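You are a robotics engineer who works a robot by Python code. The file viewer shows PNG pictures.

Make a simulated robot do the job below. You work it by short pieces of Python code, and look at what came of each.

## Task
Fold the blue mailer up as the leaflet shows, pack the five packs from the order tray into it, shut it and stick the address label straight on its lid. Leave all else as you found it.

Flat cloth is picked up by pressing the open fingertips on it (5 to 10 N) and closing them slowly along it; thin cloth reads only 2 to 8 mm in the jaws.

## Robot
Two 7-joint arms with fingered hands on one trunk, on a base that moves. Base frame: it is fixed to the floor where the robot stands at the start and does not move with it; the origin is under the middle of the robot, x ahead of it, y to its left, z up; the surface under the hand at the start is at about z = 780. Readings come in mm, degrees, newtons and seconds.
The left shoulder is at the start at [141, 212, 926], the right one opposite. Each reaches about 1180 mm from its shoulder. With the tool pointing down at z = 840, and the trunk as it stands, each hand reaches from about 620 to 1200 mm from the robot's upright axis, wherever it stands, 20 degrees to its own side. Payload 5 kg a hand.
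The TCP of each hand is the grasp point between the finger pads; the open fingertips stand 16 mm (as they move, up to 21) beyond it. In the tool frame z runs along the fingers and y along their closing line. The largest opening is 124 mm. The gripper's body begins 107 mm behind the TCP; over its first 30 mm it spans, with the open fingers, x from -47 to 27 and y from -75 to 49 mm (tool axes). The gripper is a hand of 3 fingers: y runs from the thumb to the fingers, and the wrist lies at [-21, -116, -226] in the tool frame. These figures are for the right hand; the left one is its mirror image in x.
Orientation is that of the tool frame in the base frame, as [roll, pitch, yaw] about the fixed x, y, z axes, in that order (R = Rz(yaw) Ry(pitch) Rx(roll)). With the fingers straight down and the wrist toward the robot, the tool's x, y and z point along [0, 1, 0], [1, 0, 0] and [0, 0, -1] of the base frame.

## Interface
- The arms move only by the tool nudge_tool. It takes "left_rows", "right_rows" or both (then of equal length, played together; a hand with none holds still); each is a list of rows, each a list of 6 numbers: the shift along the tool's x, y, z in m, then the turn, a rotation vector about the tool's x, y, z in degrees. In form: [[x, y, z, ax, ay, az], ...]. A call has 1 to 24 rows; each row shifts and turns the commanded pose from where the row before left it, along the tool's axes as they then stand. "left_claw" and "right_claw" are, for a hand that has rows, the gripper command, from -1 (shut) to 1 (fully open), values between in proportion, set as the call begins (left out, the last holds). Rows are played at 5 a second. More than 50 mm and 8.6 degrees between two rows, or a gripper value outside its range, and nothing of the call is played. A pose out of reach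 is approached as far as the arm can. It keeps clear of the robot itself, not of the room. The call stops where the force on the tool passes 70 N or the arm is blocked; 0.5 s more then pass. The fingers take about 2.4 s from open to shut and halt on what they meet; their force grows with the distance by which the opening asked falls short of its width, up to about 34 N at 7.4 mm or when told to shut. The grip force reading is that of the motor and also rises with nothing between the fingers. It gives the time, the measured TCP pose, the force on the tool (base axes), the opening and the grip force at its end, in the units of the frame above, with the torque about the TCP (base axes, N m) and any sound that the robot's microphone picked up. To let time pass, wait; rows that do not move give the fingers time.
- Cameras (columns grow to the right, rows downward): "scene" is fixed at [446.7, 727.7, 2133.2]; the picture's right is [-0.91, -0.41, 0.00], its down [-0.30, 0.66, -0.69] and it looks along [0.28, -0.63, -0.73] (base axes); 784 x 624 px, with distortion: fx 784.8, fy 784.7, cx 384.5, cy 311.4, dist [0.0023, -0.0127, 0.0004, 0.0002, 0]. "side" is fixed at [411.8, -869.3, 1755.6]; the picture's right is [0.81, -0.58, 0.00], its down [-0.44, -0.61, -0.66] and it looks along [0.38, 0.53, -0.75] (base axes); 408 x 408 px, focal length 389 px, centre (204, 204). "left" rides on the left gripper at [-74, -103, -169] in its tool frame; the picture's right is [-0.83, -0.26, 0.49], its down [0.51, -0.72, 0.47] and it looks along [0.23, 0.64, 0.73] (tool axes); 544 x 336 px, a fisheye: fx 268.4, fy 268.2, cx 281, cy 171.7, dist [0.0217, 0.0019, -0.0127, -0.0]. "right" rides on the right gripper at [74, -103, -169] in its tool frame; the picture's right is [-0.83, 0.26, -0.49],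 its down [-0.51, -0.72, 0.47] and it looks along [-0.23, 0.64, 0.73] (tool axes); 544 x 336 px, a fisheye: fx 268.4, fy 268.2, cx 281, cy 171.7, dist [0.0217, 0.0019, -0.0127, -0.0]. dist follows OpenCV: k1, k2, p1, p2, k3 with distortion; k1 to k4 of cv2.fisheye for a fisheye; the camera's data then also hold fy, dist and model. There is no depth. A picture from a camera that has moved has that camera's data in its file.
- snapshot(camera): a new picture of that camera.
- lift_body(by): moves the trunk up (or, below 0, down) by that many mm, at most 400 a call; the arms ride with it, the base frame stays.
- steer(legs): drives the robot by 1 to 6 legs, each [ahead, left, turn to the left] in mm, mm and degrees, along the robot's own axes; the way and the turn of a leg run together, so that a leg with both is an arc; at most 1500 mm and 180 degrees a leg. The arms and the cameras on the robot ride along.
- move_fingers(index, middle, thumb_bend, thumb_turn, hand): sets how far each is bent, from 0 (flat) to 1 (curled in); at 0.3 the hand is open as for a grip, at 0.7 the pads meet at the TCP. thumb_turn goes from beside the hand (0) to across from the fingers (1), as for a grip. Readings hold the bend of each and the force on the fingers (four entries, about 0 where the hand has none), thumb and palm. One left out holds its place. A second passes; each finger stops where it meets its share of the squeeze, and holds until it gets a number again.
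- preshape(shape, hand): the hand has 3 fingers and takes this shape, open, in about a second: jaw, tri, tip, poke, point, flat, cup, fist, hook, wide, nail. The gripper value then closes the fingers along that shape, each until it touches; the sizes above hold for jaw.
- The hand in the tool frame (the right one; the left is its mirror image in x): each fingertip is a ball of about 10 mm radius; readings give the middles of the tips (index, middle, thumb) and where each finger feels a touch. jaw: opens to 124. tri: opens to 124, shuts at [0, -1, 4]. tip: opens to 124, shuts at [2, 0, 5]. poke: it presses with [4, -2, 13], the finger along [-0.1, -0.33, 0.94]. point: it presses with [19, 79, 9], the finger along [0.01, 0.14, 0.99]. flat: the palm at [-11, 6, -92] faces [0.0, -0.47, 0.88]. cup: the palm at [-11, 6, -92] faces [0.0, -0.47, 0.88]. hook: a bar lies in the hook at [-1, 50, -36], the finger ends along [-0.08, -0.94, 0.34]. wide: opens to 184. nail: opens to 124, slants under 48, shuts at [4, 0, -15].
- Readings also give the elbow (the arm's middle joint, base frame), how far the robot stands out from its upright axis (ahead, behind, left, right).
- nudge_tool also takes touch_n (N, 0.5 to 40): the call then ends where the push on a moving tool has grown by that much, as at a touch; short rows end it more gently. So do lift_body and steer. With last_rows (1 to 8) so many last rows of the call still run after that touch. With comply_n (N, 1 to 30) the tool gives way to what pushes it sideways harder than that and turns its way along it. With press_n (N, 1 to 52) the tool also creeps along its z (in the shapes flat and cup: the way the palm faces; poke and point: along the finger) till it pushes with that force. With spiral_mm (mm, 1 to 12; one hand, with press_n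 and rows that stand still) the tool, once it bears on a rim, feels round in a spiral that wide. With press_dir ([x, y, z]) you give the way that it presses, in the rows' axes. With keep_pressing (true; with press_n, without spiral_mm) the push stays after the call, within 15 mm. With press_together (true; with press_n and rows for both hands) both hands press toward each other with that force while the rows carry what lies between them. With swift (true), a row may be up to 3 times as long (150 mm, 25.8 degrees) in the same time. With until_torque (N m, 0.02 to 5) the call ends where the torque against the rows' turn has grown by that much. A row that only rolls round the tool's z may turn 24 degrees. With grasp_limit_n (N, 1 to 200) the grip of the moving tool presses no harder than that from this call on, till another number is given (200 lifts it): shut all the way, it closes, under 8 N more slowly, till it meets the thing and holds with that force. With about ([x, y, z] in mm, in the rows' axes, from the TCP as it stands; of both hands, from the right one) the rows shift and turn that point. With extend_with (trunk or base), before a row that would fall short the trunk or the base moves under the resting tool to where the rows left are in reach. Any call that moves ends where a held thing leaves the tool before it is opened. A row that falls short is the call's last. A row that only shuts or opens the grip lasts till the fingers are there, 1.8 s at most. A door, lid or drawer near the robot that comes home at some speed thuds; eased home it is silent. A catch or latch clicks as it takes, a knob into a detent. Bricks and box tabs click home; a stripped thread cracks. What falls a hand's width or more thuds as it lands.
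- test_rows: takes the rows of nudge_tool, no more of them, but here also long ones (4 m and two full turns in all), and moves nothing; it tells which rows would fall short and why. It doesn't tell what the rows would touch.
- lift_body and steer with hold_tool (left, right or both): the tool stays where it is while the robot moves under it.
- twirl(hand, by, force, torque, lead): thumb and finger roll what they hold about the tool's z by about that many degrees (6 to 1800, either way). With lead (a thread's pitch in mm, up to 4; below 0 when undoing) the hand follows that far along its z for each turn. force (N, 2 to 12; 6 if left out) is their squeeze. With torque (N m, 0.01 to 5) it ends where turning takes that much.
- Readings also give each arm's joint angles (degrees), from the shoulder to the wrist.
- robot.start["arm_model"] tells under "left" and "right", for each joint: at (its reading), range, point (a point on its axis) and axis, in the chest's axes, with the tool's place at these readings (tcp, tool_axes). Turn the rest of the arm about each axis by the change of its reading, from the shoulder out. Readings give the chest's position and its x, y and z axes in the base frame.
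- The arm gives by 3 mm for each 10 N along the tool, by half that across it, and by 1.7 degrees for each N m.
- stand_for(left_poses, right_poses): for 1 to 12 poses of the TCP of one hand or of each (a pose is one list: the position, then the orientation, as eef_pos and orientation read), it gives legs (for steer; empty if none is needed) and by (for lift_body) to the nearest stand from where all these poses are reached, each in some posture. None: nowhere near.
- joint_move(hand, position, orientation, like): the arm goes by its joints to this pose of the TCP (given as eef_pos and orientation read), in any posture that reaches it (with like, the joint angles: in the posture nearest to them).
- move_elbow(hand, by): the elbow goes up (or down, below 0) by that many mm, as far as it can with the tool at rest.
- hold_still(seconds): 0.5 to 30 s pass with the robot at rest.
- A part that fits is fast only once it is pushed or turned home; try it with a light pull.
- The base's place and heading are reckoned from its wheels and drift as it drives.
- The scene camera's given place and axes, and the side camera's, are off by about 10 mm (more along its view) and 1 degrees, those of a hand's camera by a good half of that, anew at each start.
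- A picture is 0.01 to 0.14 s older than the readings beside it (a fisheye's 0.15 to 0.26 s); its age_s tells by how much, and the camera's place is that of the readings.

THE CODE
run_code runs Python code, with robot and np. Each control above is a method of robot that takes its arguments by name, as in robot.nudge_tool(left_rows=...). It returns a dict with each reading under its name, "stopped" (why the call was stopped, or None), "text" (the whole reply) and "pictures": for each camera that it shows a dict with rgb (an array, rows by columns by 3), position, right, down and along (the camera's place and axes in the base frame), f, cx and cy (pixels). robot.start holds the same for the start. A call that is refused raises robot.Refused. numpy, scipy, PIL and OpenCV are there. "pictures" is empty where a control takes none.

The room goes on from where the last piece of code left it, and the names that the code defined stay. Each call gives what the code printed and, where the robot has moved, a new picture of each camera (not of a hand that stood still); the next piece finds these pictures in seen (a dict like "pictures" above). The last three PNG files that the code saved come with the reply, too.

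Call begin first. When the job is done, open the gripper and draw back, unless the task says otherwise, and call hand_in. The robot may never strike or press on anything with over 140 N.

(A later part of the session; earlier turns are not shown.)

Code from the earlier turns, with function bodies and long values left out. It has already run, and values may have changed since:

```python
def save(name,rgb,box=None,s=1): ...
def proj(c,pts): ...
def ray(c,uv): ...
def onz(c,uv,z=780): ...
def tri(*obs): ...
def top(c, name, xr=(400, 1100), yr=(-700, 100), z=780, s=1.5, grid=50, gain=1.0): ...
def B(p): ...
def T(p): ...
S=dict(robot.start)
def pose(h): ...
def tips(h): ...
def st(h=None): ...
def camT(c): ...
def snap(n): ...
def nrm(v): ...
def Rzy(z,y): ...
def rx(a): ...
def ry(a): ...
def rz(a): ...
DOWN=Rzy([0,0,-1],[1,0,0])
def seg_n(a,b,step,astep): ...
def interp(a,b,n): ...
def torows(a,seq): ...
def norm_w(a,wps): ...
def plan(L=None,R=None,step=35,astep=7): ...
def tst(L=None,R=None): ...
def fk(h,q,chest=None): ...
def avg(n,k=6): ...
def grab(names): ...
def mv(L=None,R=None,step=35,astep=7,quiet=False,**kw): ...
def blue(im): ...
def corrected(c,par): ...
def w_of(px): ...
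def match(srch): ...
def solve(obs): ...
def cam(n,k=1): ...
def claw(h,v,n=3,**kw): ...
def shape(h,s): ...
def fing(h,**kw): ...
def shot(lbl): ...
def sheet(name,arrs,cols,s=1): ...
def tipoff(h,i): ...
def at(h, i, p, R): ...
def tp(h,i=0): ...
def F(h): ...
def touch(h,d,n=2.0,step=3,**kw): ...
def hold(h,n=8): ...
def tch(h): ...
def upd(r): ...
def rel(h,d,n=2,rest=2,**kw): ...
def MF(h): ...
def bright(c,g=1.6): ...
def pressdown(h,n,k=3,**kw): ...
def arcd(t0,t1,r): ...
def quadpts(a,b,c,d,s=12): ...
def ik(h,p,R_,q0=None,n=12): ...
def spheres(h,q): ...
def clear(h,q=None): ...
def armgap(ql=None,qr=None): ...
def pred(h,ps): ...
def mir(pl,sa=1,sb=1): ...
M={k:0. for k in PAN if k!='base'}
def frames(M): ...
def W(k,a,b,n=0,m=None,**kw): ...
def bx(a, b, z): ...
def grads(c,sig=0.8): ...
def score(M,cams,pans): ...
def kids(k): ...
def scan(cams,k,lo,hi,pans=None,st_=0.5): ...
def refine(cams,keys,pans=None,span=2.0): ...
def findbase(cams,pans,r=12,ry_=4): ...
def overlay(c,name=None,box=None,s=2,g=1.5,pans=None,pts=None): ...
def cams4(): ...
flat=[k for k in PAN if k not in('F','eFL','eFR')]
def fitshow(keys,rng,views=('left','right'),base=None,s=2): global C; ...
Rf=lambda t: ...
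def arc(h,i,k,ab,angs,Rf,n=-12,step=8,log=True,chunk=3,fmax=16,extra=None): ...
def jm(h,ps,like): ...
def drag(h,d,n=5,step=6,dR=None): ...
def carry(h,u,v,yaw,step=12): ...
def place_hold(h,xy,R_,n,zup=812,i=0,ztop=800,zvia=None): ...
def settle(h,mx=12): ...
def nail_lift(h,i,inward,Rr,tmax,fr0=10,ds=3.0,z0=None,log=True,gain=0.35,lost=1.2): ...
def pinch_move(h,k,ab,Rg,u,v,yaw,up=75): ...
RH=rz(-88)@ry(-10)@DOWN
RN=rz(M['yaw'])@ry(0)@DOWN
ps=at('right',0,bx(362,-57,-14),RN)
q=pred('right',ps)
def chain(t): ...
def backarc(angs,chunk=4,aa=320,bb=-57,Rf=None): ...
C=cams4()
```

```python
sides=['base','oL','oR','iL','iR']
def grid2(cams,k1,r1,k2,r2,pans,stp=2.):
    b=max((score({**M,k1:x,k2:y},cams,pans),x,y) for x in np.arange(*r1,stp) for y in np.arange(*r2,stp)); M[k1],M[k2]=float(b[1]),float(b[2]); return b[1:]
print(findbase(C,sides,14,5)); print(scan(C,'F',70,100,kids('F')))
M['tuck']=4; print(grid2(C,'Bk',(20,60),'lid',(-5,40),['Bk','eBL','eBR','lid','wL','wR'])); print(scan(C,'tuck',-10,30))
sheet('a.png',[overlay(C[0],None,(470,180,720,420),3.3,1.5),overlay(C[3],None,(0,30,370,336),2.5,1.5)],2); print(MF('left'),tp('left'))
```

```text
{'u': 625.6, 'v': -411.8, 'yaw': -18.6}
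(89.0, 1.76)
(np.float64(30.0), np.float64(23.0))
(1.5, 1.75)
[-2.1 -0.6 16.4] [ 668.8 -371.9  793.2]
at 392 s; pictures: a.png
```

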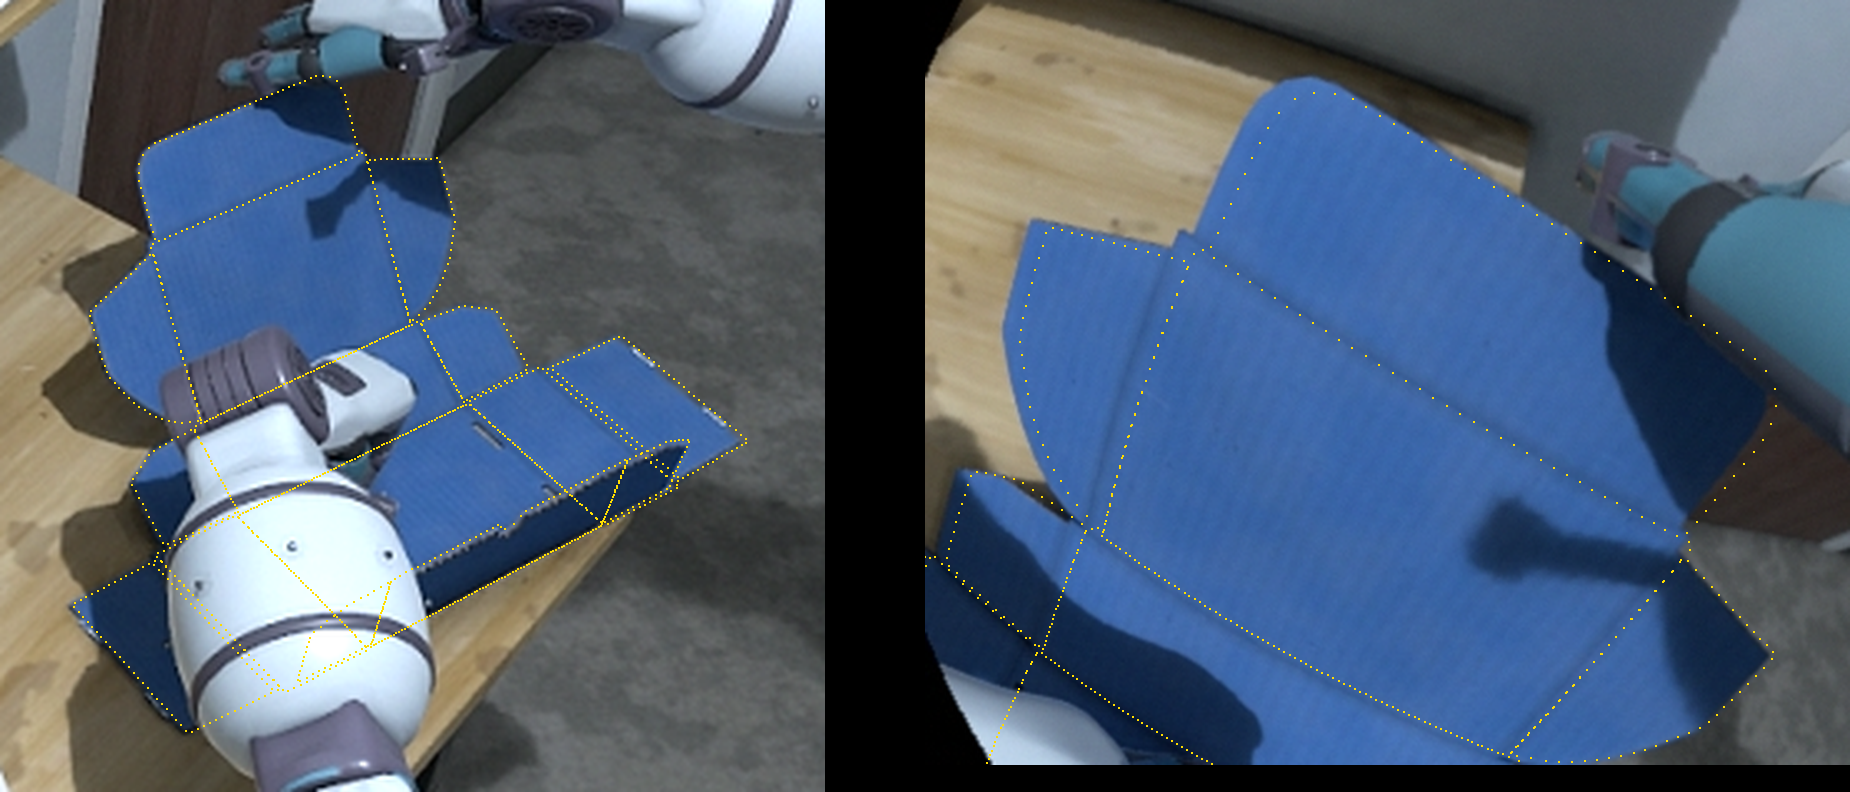

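```python
print(S['left_fingertips'],pose('left')[0])
print(refine(C,['u','v','yaw','Bk','lid','tuck'],None,2))
def chain(t): return dict(lid=20,tuck=3)
def inbox(k,p):
    Rm,t=frames(M)[k]; return Rm.T@(np.array(p)-t)
print(inbox('tuck',tp('right')))
backarc(np.arange(36,73,3),aa=318,bb=-60)
C=cams4(); M.update(Bk=72,**chain(72)); print(findbase(C,sides,6,2)); print(grid2(C,'Bk',(55,90),'lid',(0,40),['Bk','eBL','eBR','lid','wL','wR']),refine(C,['u','v','yaw','Bk','lid','tuck'],None,2)); print(inbox('tuck',tp('right')),tp('left'))
sheet('a.png',[overlay(C[0],None,(470,180,720,420),3.3,1.5),overlay(C[3],None,(0,30,370,336),2.5,1.5)],2)
```

```text
[[-7.3, -10.7, -0.9], [12.7, -4.6, -56.5], [-8.2, -4.1, -49.2]] [ 676.5 -382.4  794.1]
{'u': 625.7, 'v': -410.1, 'yaw': -18.4, 'Bk': 30.9, 'lid': 22.1, 'tuck': -0.7}
[331.2 -59.   -5.8]
45 [ 0.8  0.1 -0.7] [ 802.  -529.4  987.9] [[795.3, -527.5, 991.3], None, None] {} (162, 'fore', 'cam')
57 [ 0.5 -0.2 -0.8] [ 755.9 -516.1 1013.4] [[748.3, -513.3, 1015.9], None, None] {} (173, 'fore', 'cam')
69 [ 0.8  0.2 -0.6] [ 709.2 -503.1 1024.8] [[700.9, -498.2, 1025.0], None, None] {} (180, 'hand', 'hand')
72 [ 0.4 -1.  -0.4] [ 695.7 -495.2 1028.8] [[687.3, -492.4, 1027.8], None, None] {} (179, 'hand', 'hand')
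{'u': 627.1, 'v': -411.4, 'yaw': -18.8}
(np.float64(73.0), np.float64(20.0)) {'u': 626.6, 'v': -409.5, 'yaw': -18.5, 'Bk': 71.8, 'lid': 21.6, 'tuck': 2.2}
[319.4 -59.4 -13.9] [ 668.8 -371.9  793.4]
at 401 s; pictures: scene, right, side, a.png
```

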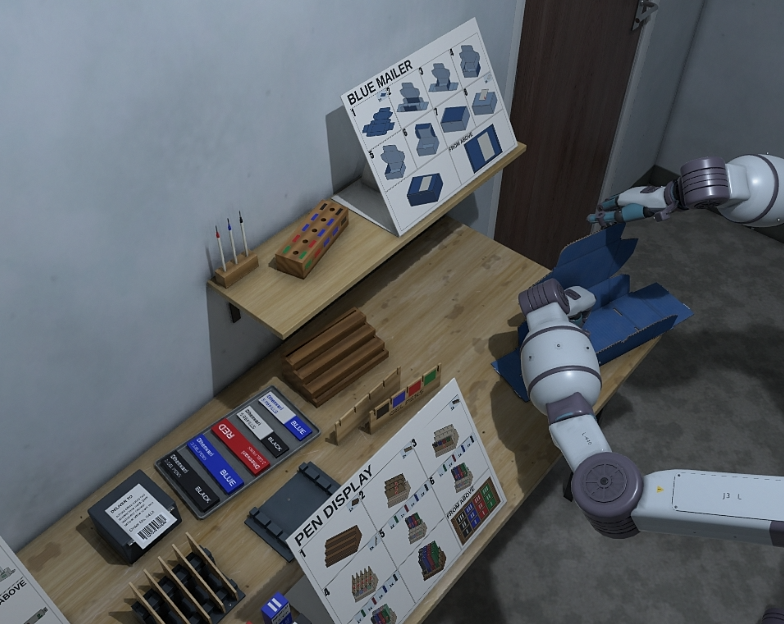

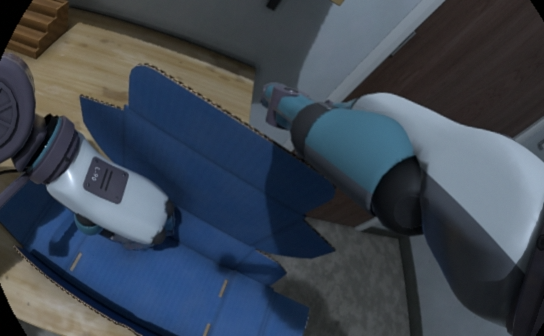

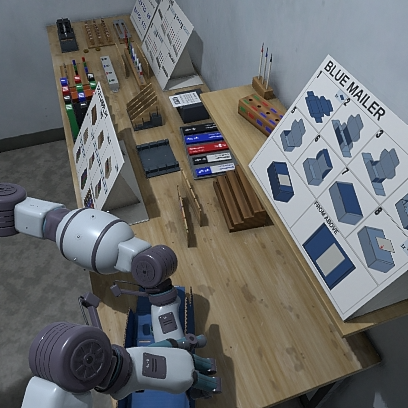

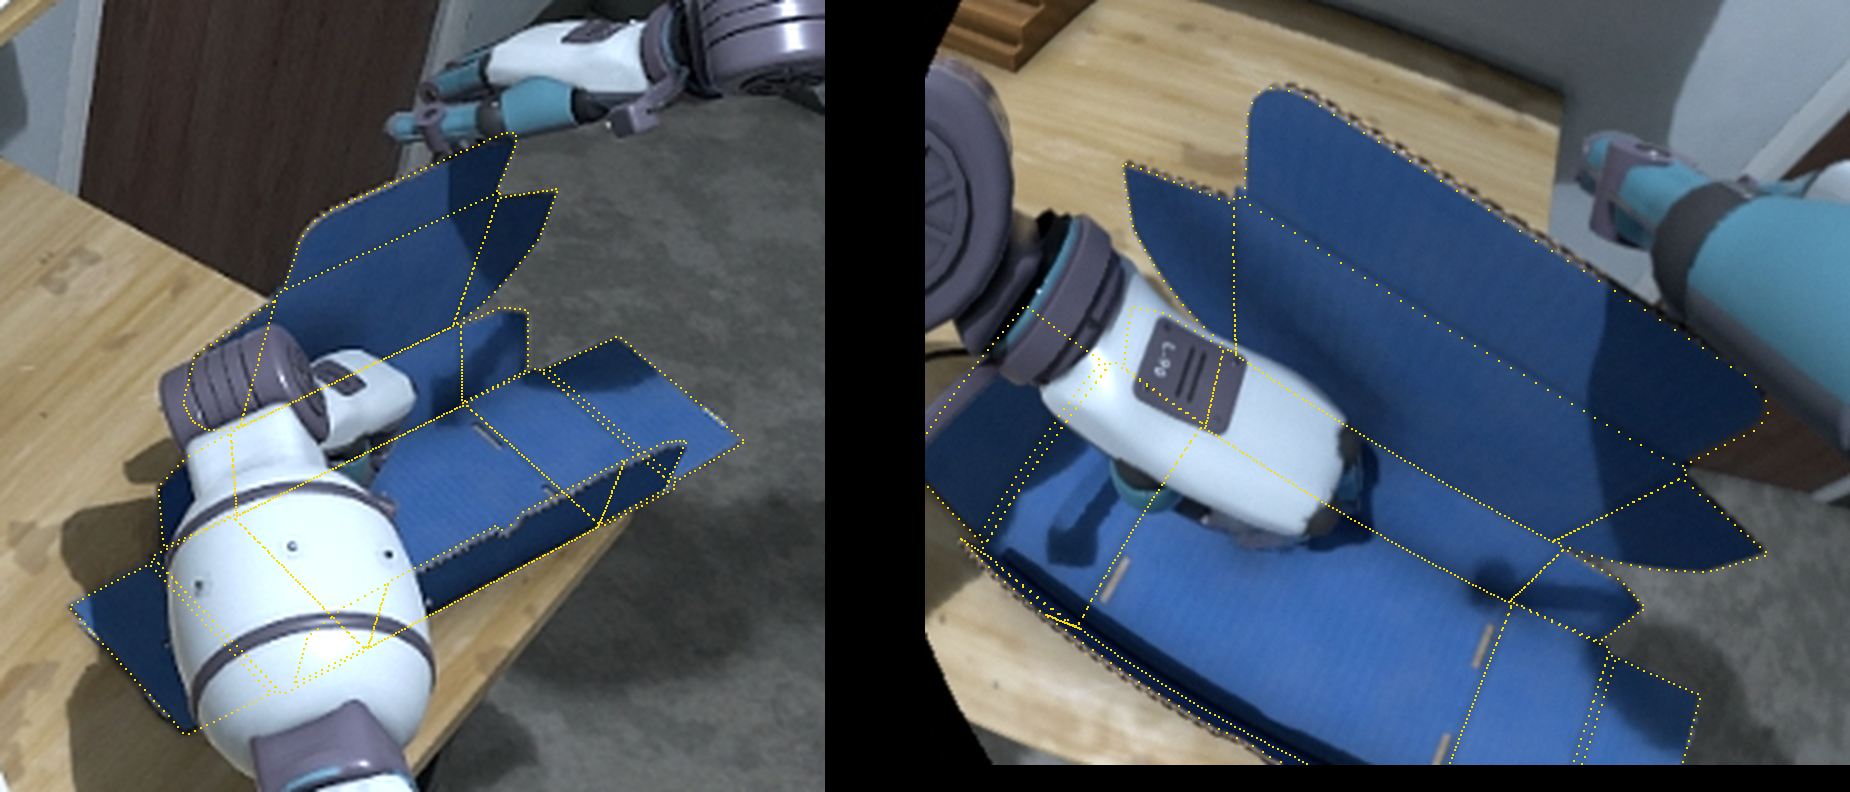

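```python
Wp=[at('right',0,W('tuck',318,-60,-12,Bk=b_,lid=l_,tuck=0),RN) for b_,l_ in((65,17),(58,13),(51,8),(45,4),(39,0))]
mv(R=Wp,step=15,quiet=True); print(tch('right'))
for yw in(-45,-55,-65): pred('left',at('left',0,bx(15,236,11),rz(yw)@ry(-18)@DOWN))
mv(L=[pose('left')[0]+[0,0,25]],step=10,quiet=True); print(S['left_fingertips'])
RH=rz(-52)@ry(-18)@DOWN
mv(L=[at('left',0,bx(10,80,90),rz(-80)@ry(-10)@DOWN),at('left',0,bx(15,200,100),rz(-60)@ry(-10)@DOWN)],quiet=True); print(clear('left'))
C=cams4(); print(findbase(C,sides,6,2)); M['tuck']=0; print(grid2(C,'Bk',(30,60),'lid',(-10,20),['Bk','eBL','eBR','lid','wL','wR']),refine(C,['u','v','yaw','Bk','lid','tuck','F'],None,2))
place_hold('left',bx(15,234,0),RH,11,zvia=870)
```

```text
[None, None, [884.2, -510.5, 958.6]]
left q [88.0, 43.0, -66.0, 92.0, 71.0, -35.0, -5.0] err 0.0 {'penleaf': (43, 'fore'), 'table': (83, 'hand')}
left q [88.0, 42.0, -64.0, 87.0, 88.0, -39.0, -28.0] err 0.0 {'penleaf': (22, 'fore'), 'table': (83, 'hand')}
left q [88.0, 39.0, -61.0, 81.0, 100.0, -47.0, -45.0] err 0.0 {'penleaf': (3, 'fore'), 'table': (83, 'hand')}
[[-5.4, 0.4, 3.2], [12.7, -4.6, -56.5], [-8.2, -4.1, -49.2]]
{'penleaf': (70, 'fore')}
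{'u': 625.1, 'v': -404.3, 'yaw': -17.3}
(np.float64(36.0), np.float64(2.0)) {'u': 623.3, 'v': -406.7, 'yaw': -17.7, 'Bk': 31.9, 'lid': 10.7, 'tuck': -1.7, 'F': 86.8}
  >> ["stopped in row 5 (left hand): the force on the tool changed by as much as was asked; the commanded pose now lies on the row's line, as far along as the tool got"]
hold [ 709.4 -186.7  792.3] [-0.7  0.9  8.2] {'penleaf': (34, 'fore'), 'table': (85, 'hand')}
at 411 s; pictures: scene, right, left, side
```

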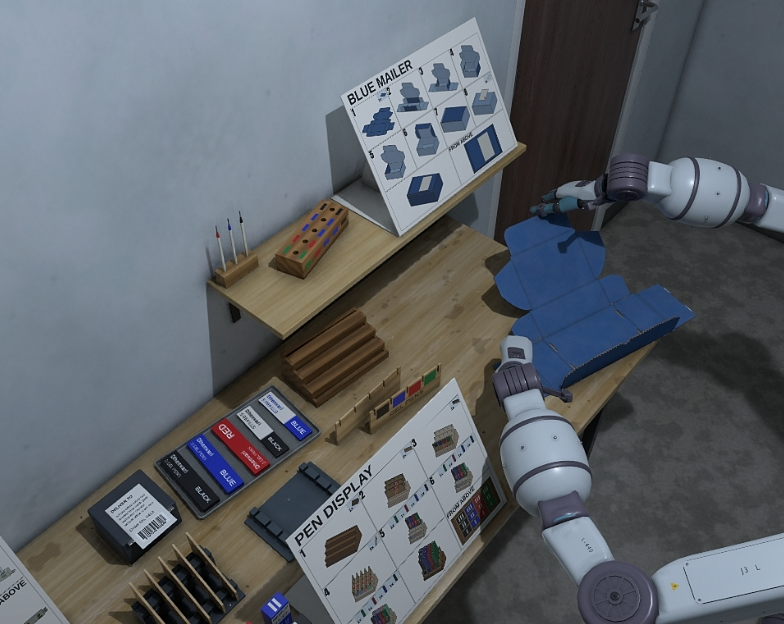

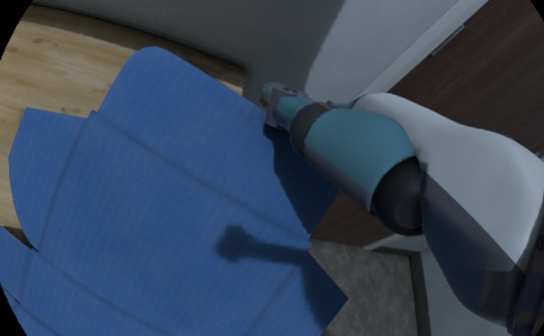

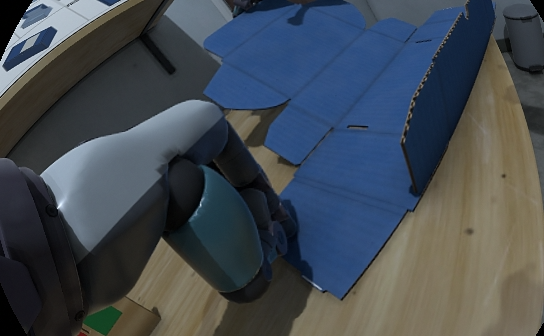

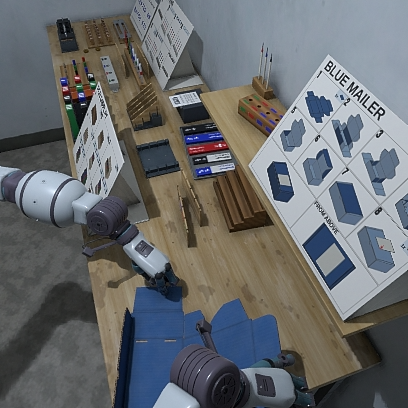

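```python
RN=rz(M['yaw'])@DOWN
def chain(t): return dict(lid=np.interp(t,[32,60],[8,20]),tuck=2)
print(inbox('tuck',tp('right')))
backarc(np.arange(32,105,4.5),aa=318,bb=-50,chunk=4)
C=cams4(); M.update(Bk=104,**chain(104)); print(findbase(C,sides,6,3)); print(grid2(C,'Bk',(85,115),'lid',(6,40),['Bk','eBL','eBR','lid','wL','wR']),refine(C,['u','v','yaw','Bk','lid','tuck'],None,2)); print(inbox('tuck',tp('right')),tp('left'))
sheet('a.png',[overlay(C[0],None,(470,180,720,420),3.3,1.5),overlay(C[2],None,(200,0,544,336),2.5,1.5)],2)
```

```text
[318.7 -66.6 -16.8]
45.5 [ 0.  -0.3  0. ] [ 819.  -518.9  982.7] None {} (283, 'hand', 'cam')
63.5 [-0.1 -0.5  0.2] [ 734.7 -496.2 1019. ] [[724.8, -493.6, 1020.2], None, None] {} (308, 'hand', 'cam')
81.5 [ 0.  -0.4  0.6] [ 657.7 -470.5 1027.1] [[650.4, -466.2, 1026.3], None, None] {} (314, 'hand', 'hand')
99.5 [0.2 0.1 0.6] [ 588.4 -448.6 1012.3] [[584.4, -441.1, 1001.8], None, None] {} (300, 'cam', 'cam')
104.0 [ 0.6 -0.6  0.5] [ 569.7 -442.3 1004.5] [[565.5, -435.4, 994.2], None, None] {} (296, 'cam', 'cam')
{'u': 612.5, 'v': -395.6, 'yaw': -17.4}
(np.float64(93.0), np.float64(30.0)) {'u': 610.6, 'v': -394.5, 'yaw': -17.7, 'Bk': 91.7, 'lid': 30.4, 'tuck': 0.2}
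[317.9 -58.   -3.8] [ 701.5 -180.3  793. ]
at 423 s; pictures: scene, right, side, a.png
```

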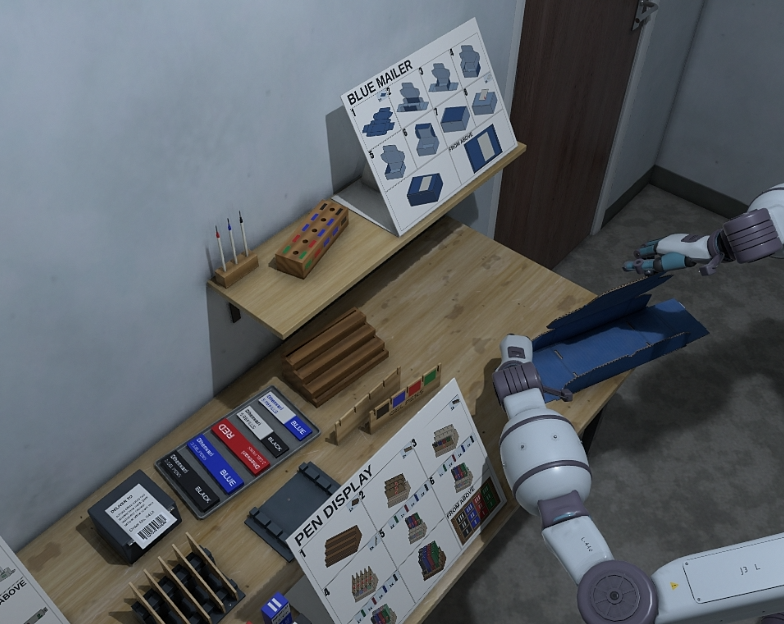

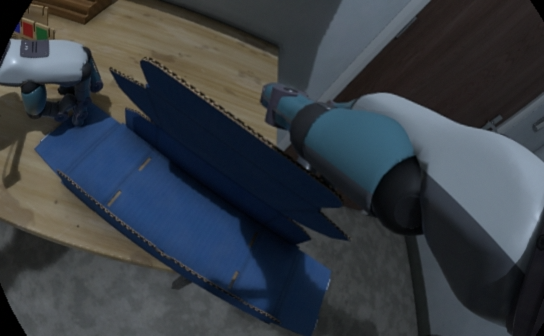

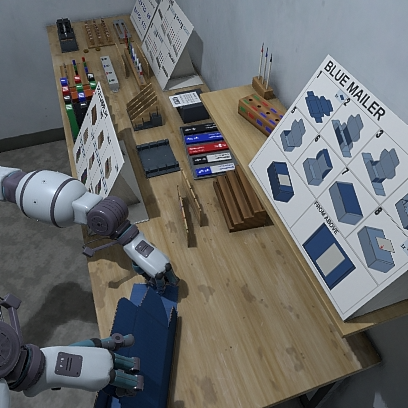

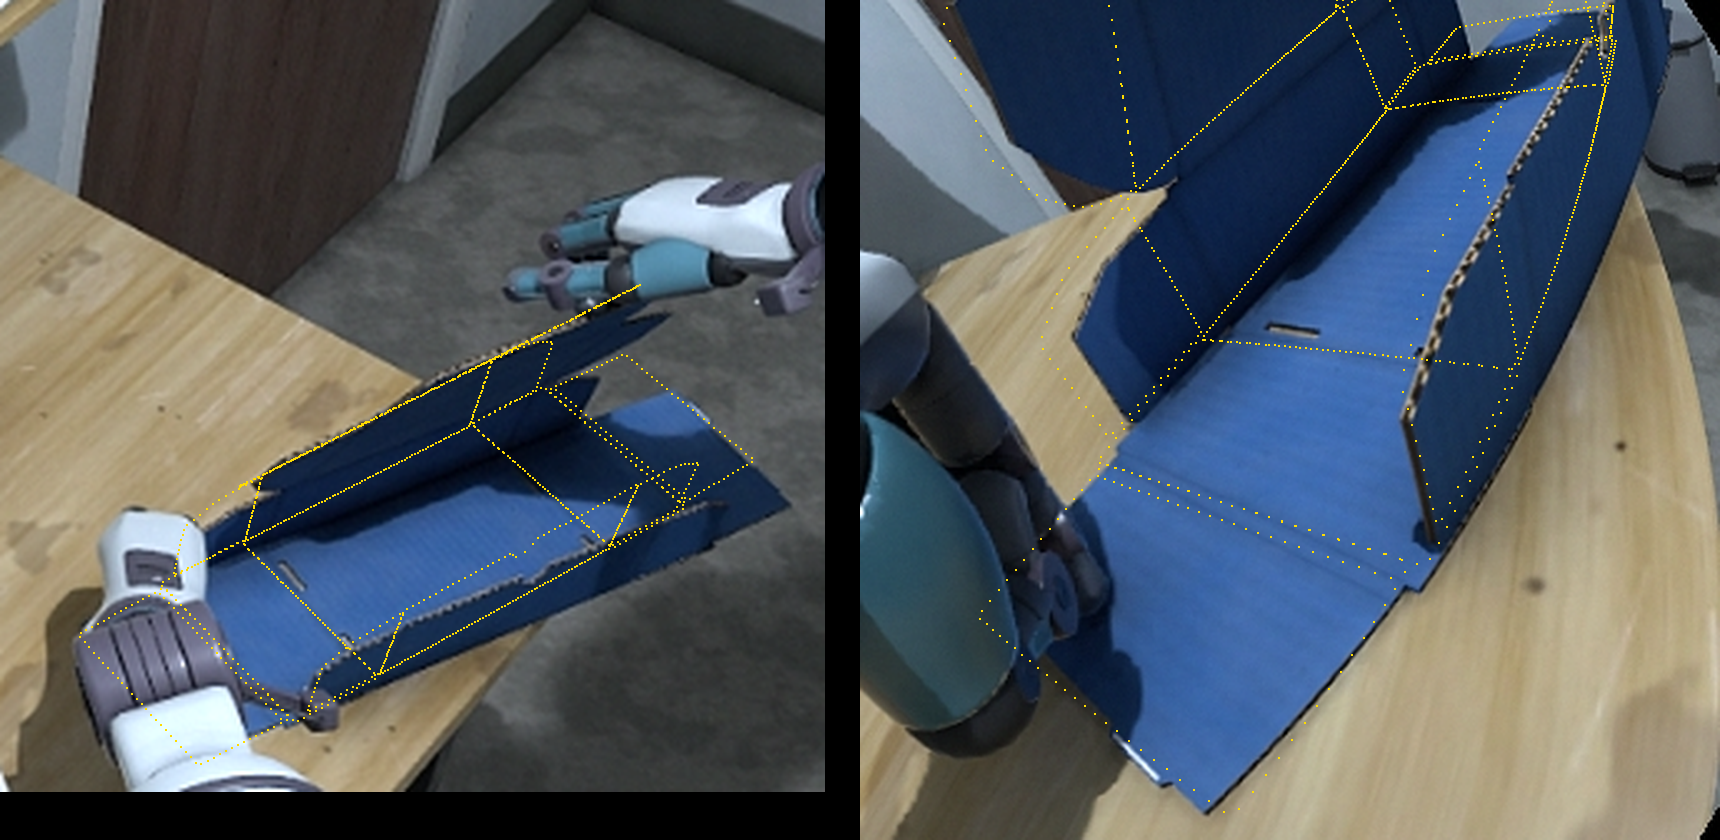

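```python
def pivotfit(cams,pans,ab,rng):
    p0=bx(*ab,0); best=None; y0=M['yaw']
    for dy in np.arange(*rng,1.):
        for du in np.arange(-14,15,3.5):
            for dv in np.arange(-14,15,3.5):
                o=p0+[du,dv,0]-rz(y0+dy)@np.array([*ab,0.]); m={**M,'u':o[0],'v':o[1],'yaw':y0+dy}; s=score(m,cams,pans)
                if best is None or s>best[0]: best=(s,m)
    M.update(best[1]); return refine(cams,['u','v','yaw'],pans,1.5)
print(pivotfit(C,sides+kids('F'),(15,234),(-14,3)))
print(grid2(C,'Bk',(75,115),'lid',(6,40),['Bk','eBL','eBR','lid','wL','wR']),refine(C,['u','v','yaw','Bk','lid','tuck','F'],None,2)); print(inbox('tuck',tp('right')),tp('left'),MF('left'))
sheet('a.png',[overlay(C[0],None,(470,180,720,420),3.3,1.5),overlay(C[2],None,(200,0,544,336),2.5,1.5)],2)
print([bx(a,b,0) for a in(-69.5,69.5) for b in(-108,108)])
```

```text
{'u': 590.9, 'v': -389.8, 'yaw': -23.5}
(np.float64(97.0), np.float64(18.0)) {'u': 591.0, 'v': -389.8, 'yaw': -23.5, 'Bk': 97.2, 'lid': 18.8, 'tuck': 1.0, 'F': 86.8}
[303.2 -56.7 -14.4] [ 701.5 -180.3  793. ] [ 0.2 -1.3 10.5]
[array([ 484.2, -461.2,  780. ]), array([ 570.2, -263. ,  780. ]), array([ 611.7, -516.5,  780. ]), array([ 697.7, -318.4,  780. ])]
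at 423 s; pictures: a.png
```

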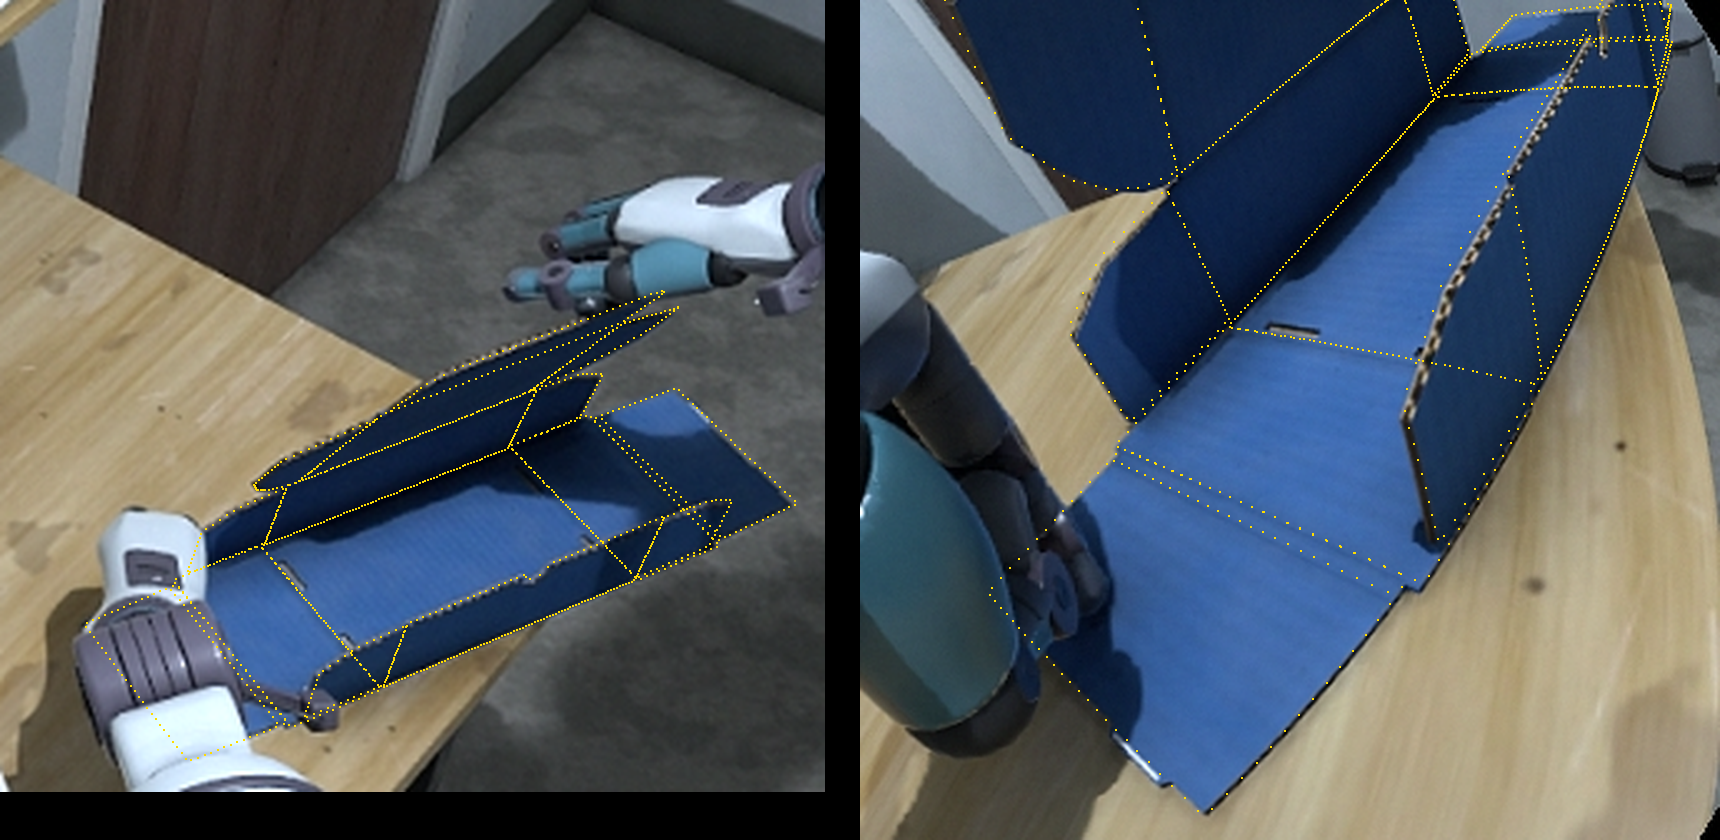

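```python
Wp=[at('right',0,W('tuck',315,-57,-12,Bk=b_,lid=l_,tuck=0),RN) for b_,l_ in((90,17),(80,14),(70,11),(60,7),(52,4),(46,2))]
mv(R=Wp,step=15,quiet=True); print(tch('right'))
p=pose('right')[0]; mv(R=[p+[30,-12,5],p+[35,-15,90],([640,-560,1100],rz(-15)@DOWN),([540,-520,1000],rz(-15)@DOWN)],quiet=True)
shape('right','jaw'); claw('right',-0.1,6); settle('right')
mv(L=[pose('left')[0]+[0,0,40],([620,-100,920],rz(-30)@DOWN)],quiet=True); shape('left','jaw')
C=cams4(); print(findbase(C,sides+kids('F'),8,3)); M['tuck']=0; print(grid2(C,'Bk',(40,80),'lid',(-10,20),['Bk','eBL','eBR','lid','wL','wR']),refine(C,['u','v','yaw','Bk','lid','tuck','F'],None,2))
overlay(C[2],'a.png',(200,0,544,336),2.2,1.5)
```

```text
[None, None, [808.2, -497.0, 986.4]]
right [[8.3, 37.0, 5.2], [-15.2, 37.9, 5.1], [-0.2, -39.5, 3.6]] [0.52, 0.52, 0.52, 1.0]
{'u': 586.0, 'v': -385.9, 'yaw': -25.2}
(np.float64(50.0), np.float64(6.0)) {'u': 585.9, 'v': -386.2, 'yaw': -24.9, 'Bk': 50.0, 'lid': 6.8, 'tuck': -1.8, 'F': 88.2}
at 439 s; pictures: scene, right, left, side, a.png
```

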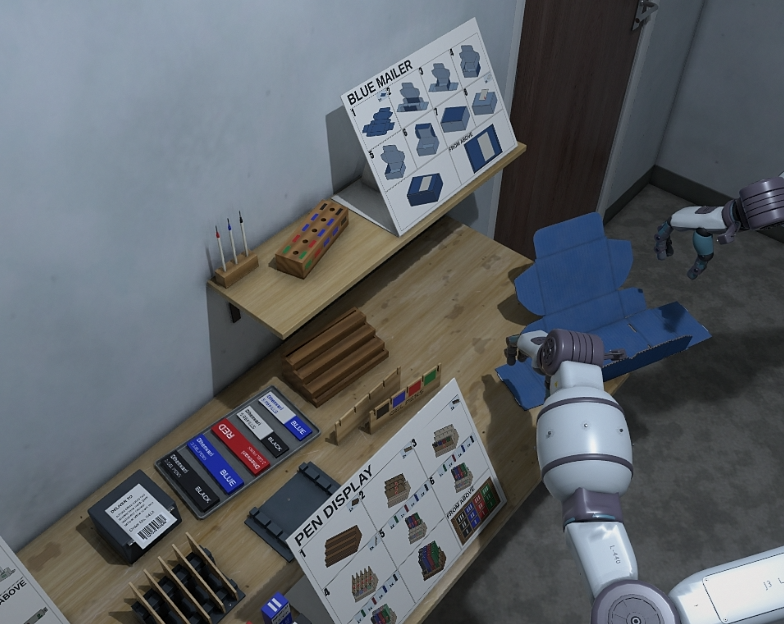

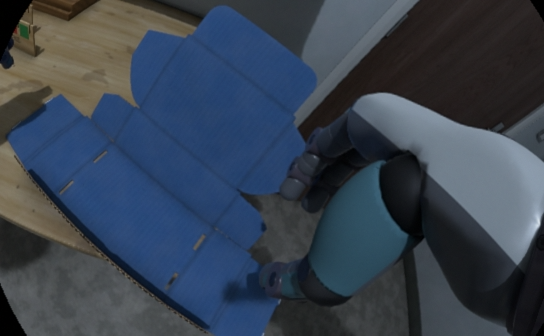

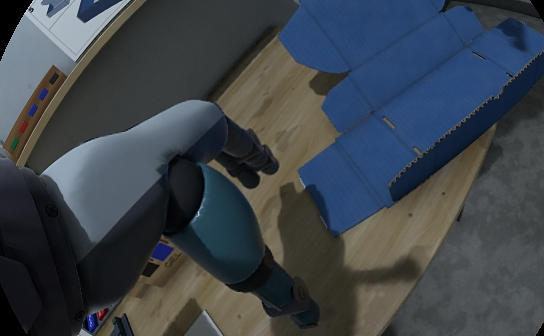

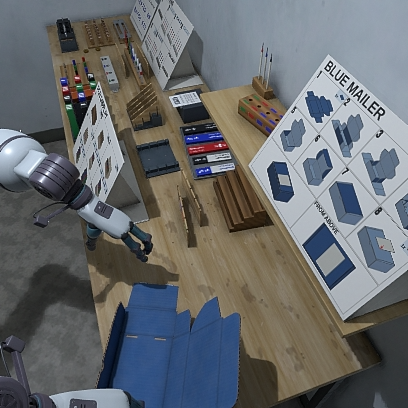

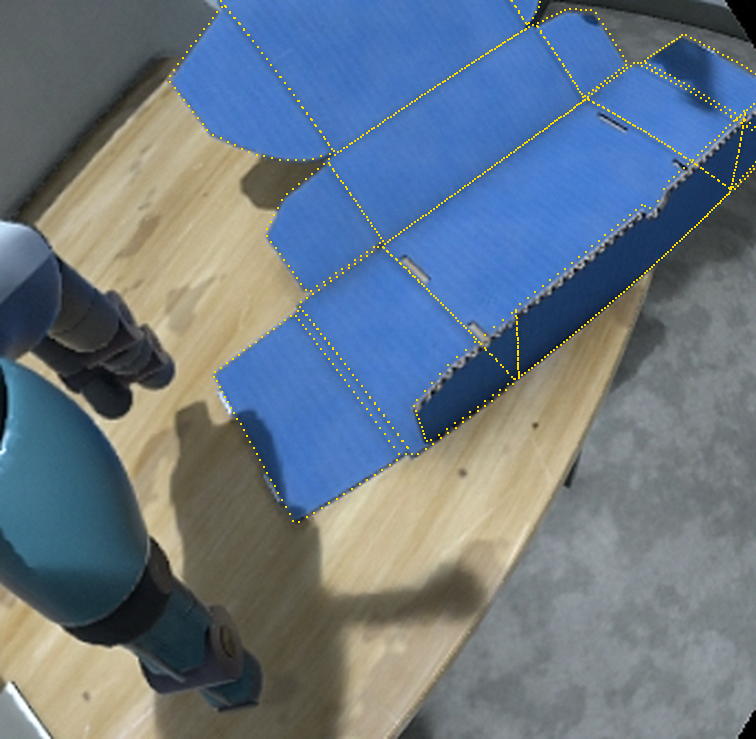

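```python
mv(R=[([520,-430,930],rz(-24)@DOWN)],quiet=True)
pinch_move('right','F',(-115,-35),rz(M['yaw'])@DOWN,660,-355,2)
mv(R=[([600,-560,980],DOWN)],quiet=True)
C=cams4(); print(findbase(C,sides+kids('F'),10,4),refine(C,['u','v','yaw','Bk','lid','F'],None,2))
claw('left',0.3,6); settle('left')
RJ=rz(M['yaw'])@ry(-1)@DOWN
pred('left',(bx(3,218,16),RJ))
mv(L=[(bx(3,218,90),RJ),(bx(3,218,28),RJ)],step=20,quiet=True); print(clear('left'))
touch('left',[0,0,-18],2.5); hold('left',18); print(tch('left'),S['left_finger forces'],S['left_fingertips'])
```

```text
0.2 [7.4, 2.7, 0.1, 0.1, 9.9, 0.1] [ 0.5 -0.7  0. ]
right p [ 590.9 -394.5  827.2] y [1.0, 0.03, -0.0] z [-0.0, -0.01, -1.0] F [-0.3 -0.5 -0.2] w 0.2 g 10.0 elb [ 318. -826. 1101.] q [110.0, 46.0, -92.0, 118.0, 42.0, -75.0, 78.0]
{'u': 657.3, 'v': -358.5, 'yaw': -0.6} {'u': 656.6, 'v': -358.5, 'yaw': -0.4, 'Bk': 51.6, 'lid': 6.5, 'F': 89.0}
left [[-7.2, 50.3, 5.5], [16.3, 50.0, 5.1], [-0.5, -51.4, 3.9]] [0.44, 0.44, 0.44, 0.99]
left q [90.0, 45.0, -70.0, 106.0, 36.0, -72.0, 60.0] err 0.0 {'table': (82, 'hand')}
{}
  >> ["stopped in row 5 (left hand): the force on the tool changed by as much as was asked; the commanded pose now lies on the row's line, as far along as the tool got"]
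[None, [711.2, -130.9, 783.4], [602.8, -145.3, 783.3]] [0.0, 3.7, 0.0, 0.1, 14.2, 0.1] [[-7.8, 49.6, 4.2], [16.2, 51.4, 4.6], [0.8, -51.5, 3.2]]
at 464 s; pictures: scene, right, left, side
```

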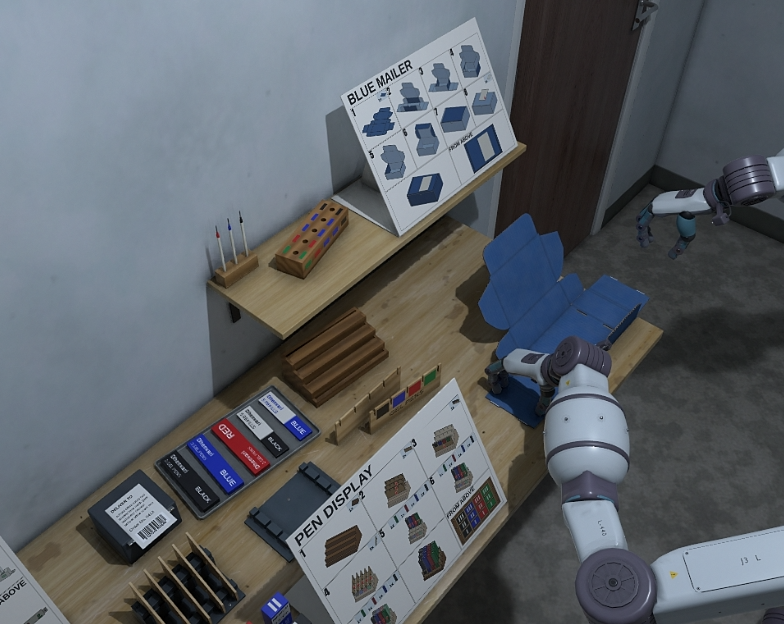

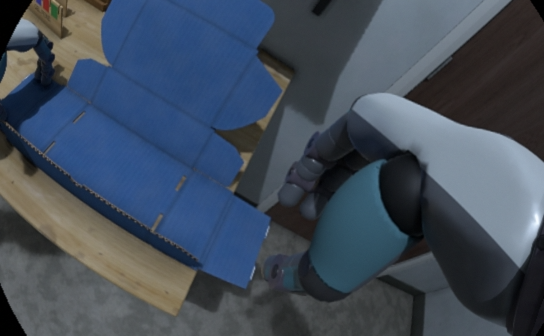

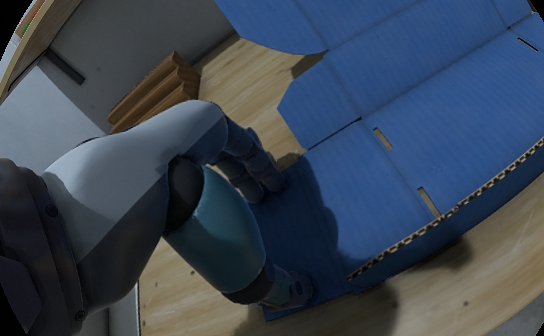

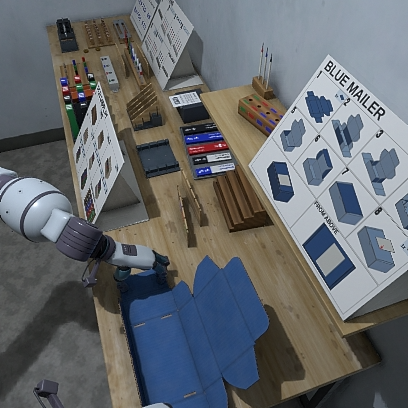

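```python
p,R_=pose('left'); rows=plan(L=[(p,ry(1.5)@R_)],astep=0.5)['left']
upd(robot.nudge_tool(left_rows=rows,press_n=18,press_dir=[0,0,1])); hold('left',18); print(S['left_finger forces'])
shape('right','hook'); settle('right')
RN=rz(M['yaw'])@DOWN
a1=at('right',0,W('tuck',327,-230,-22),RN); a2=at('right',0,W('tuck',327,-20,-20),RN)
for a in(a1,a2): pred('right',a)
mv(R=[([a1[0][0]-80,a1[0][1]-20,a1[0][2]],RN),a1],quiet=True); mv(R=[a2],step=15); print(tch('right'),clear('right'))
```

```text
[7.8, 0.9, 0.0, 0.0, 9.4, 0.0]
right [[13.0, 42.0, -20.4], [-15.1, 46.2, -11.8], [60.9, 59.2, -50.6]] [0.59, 0.52, 0.76, 0.13]
right q [118.0, 44.0, -84.0, 74.0, 66.0, -61.0, 36.0] err 0.0 {'shelf': (72, 'hand')}
right q [119.0, 29.0, -86.0, 75.0, 59.0, -68.0, 52.0] err 0.0 {'shelf': (51, 'hand'), 'mleaf': (77, 'hand')}
right p [ 843.7 -394.   963.2] y [1.0, -0.01, 0.0] z [0.0, -0.0, -1.0] F [ 0.1 -0.4 -0.2] w 39.9 g 0.0 elb [ 401. -710. 1169.] q [120.0, 29.0, -86.0, 75.0, 59.0, -68.0, 52.0]
None {'shelf': (53, 'hand'), 'mleaf': (79, 'hand')}
at 477 s; pictures: scene, right, left, side
```

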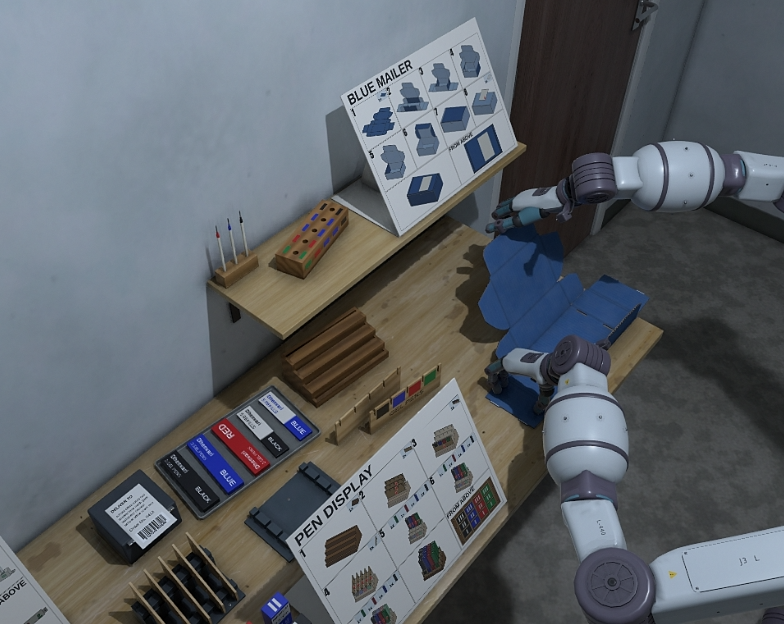

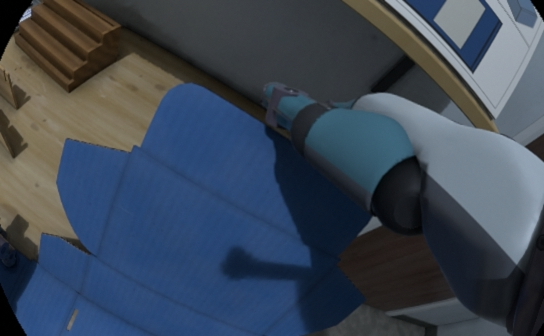

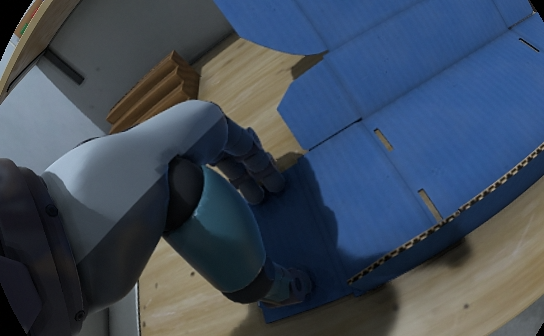

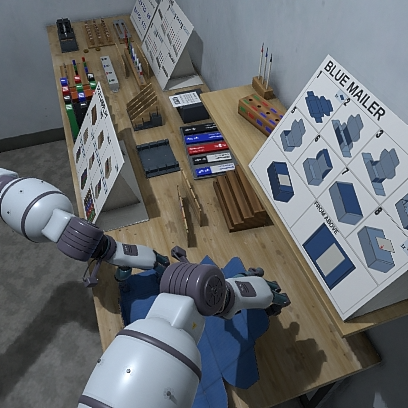

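```python
def chain(t): return dict(lid=np.interp(t,[50,90],[7,19]),tuck=1)
backarc(np.arange(52,116,4.2),aa=322,bb=-20,chunk=4)
C=cams4(); M.update(Bk=115,**chain(115)); print(findbase(C,sides+kids('F'),8,3)); print(grid2(C,'Bk',(95,125),'lid',(6,40),['Bk','eBL','eBR','lid','wL','wR']),refine(C,['u','v','yaw','Bk','lid','tuck'],None,2)); print(inbox('tuck',tp('right')),tp('left'))
sheet('a.png',[overlay(C[0],None,(470,180,720,420),3.3,1.5),overlay(C[2],None,(200,0,544,336),2.4,1.5)],2)
```

```text
64.60000000000001 [ 0.  -0.1 -0.4] [ 811.3 -380.9 1018.5] None {} (190, 'fore', 'cam')
81.40000000000002 [ 0.1  0.4 -0.2] [ 722.7 -381.1 1033.5] [[713.5, -381.1, 1033.0], None, None] {} (172, 'fore', 'cam')
98.20000000000003 [-0.  -0.   0.5] [ 640.5 -377.4 1018.7] [[634.6, -371.3, 1008.6], None, None] {} (162, 'fore', 'cam')
115.00000000000004 [ 0.3 -0.   0.5] [ 578.8 -377.   984.9] [None, [576.4, -404.0, 968.0], None] {} (149, 'cam', 'hand')
{'u': 658.7, 'v': -359.7, 'yaw': -0.5}
(np.float64(117.0), np.float64(16.0)) {'u': 658.4, 'v': -359.3, 'yaw': -0.7, 'Bk': 116.7, 'lid': 16.3, 'tuck': 8.2}
[320.7 -18.6 -16.8] [ 711.2 -151.4  794.6]
at 485 s; pictures: scene, right, side, a.png
```

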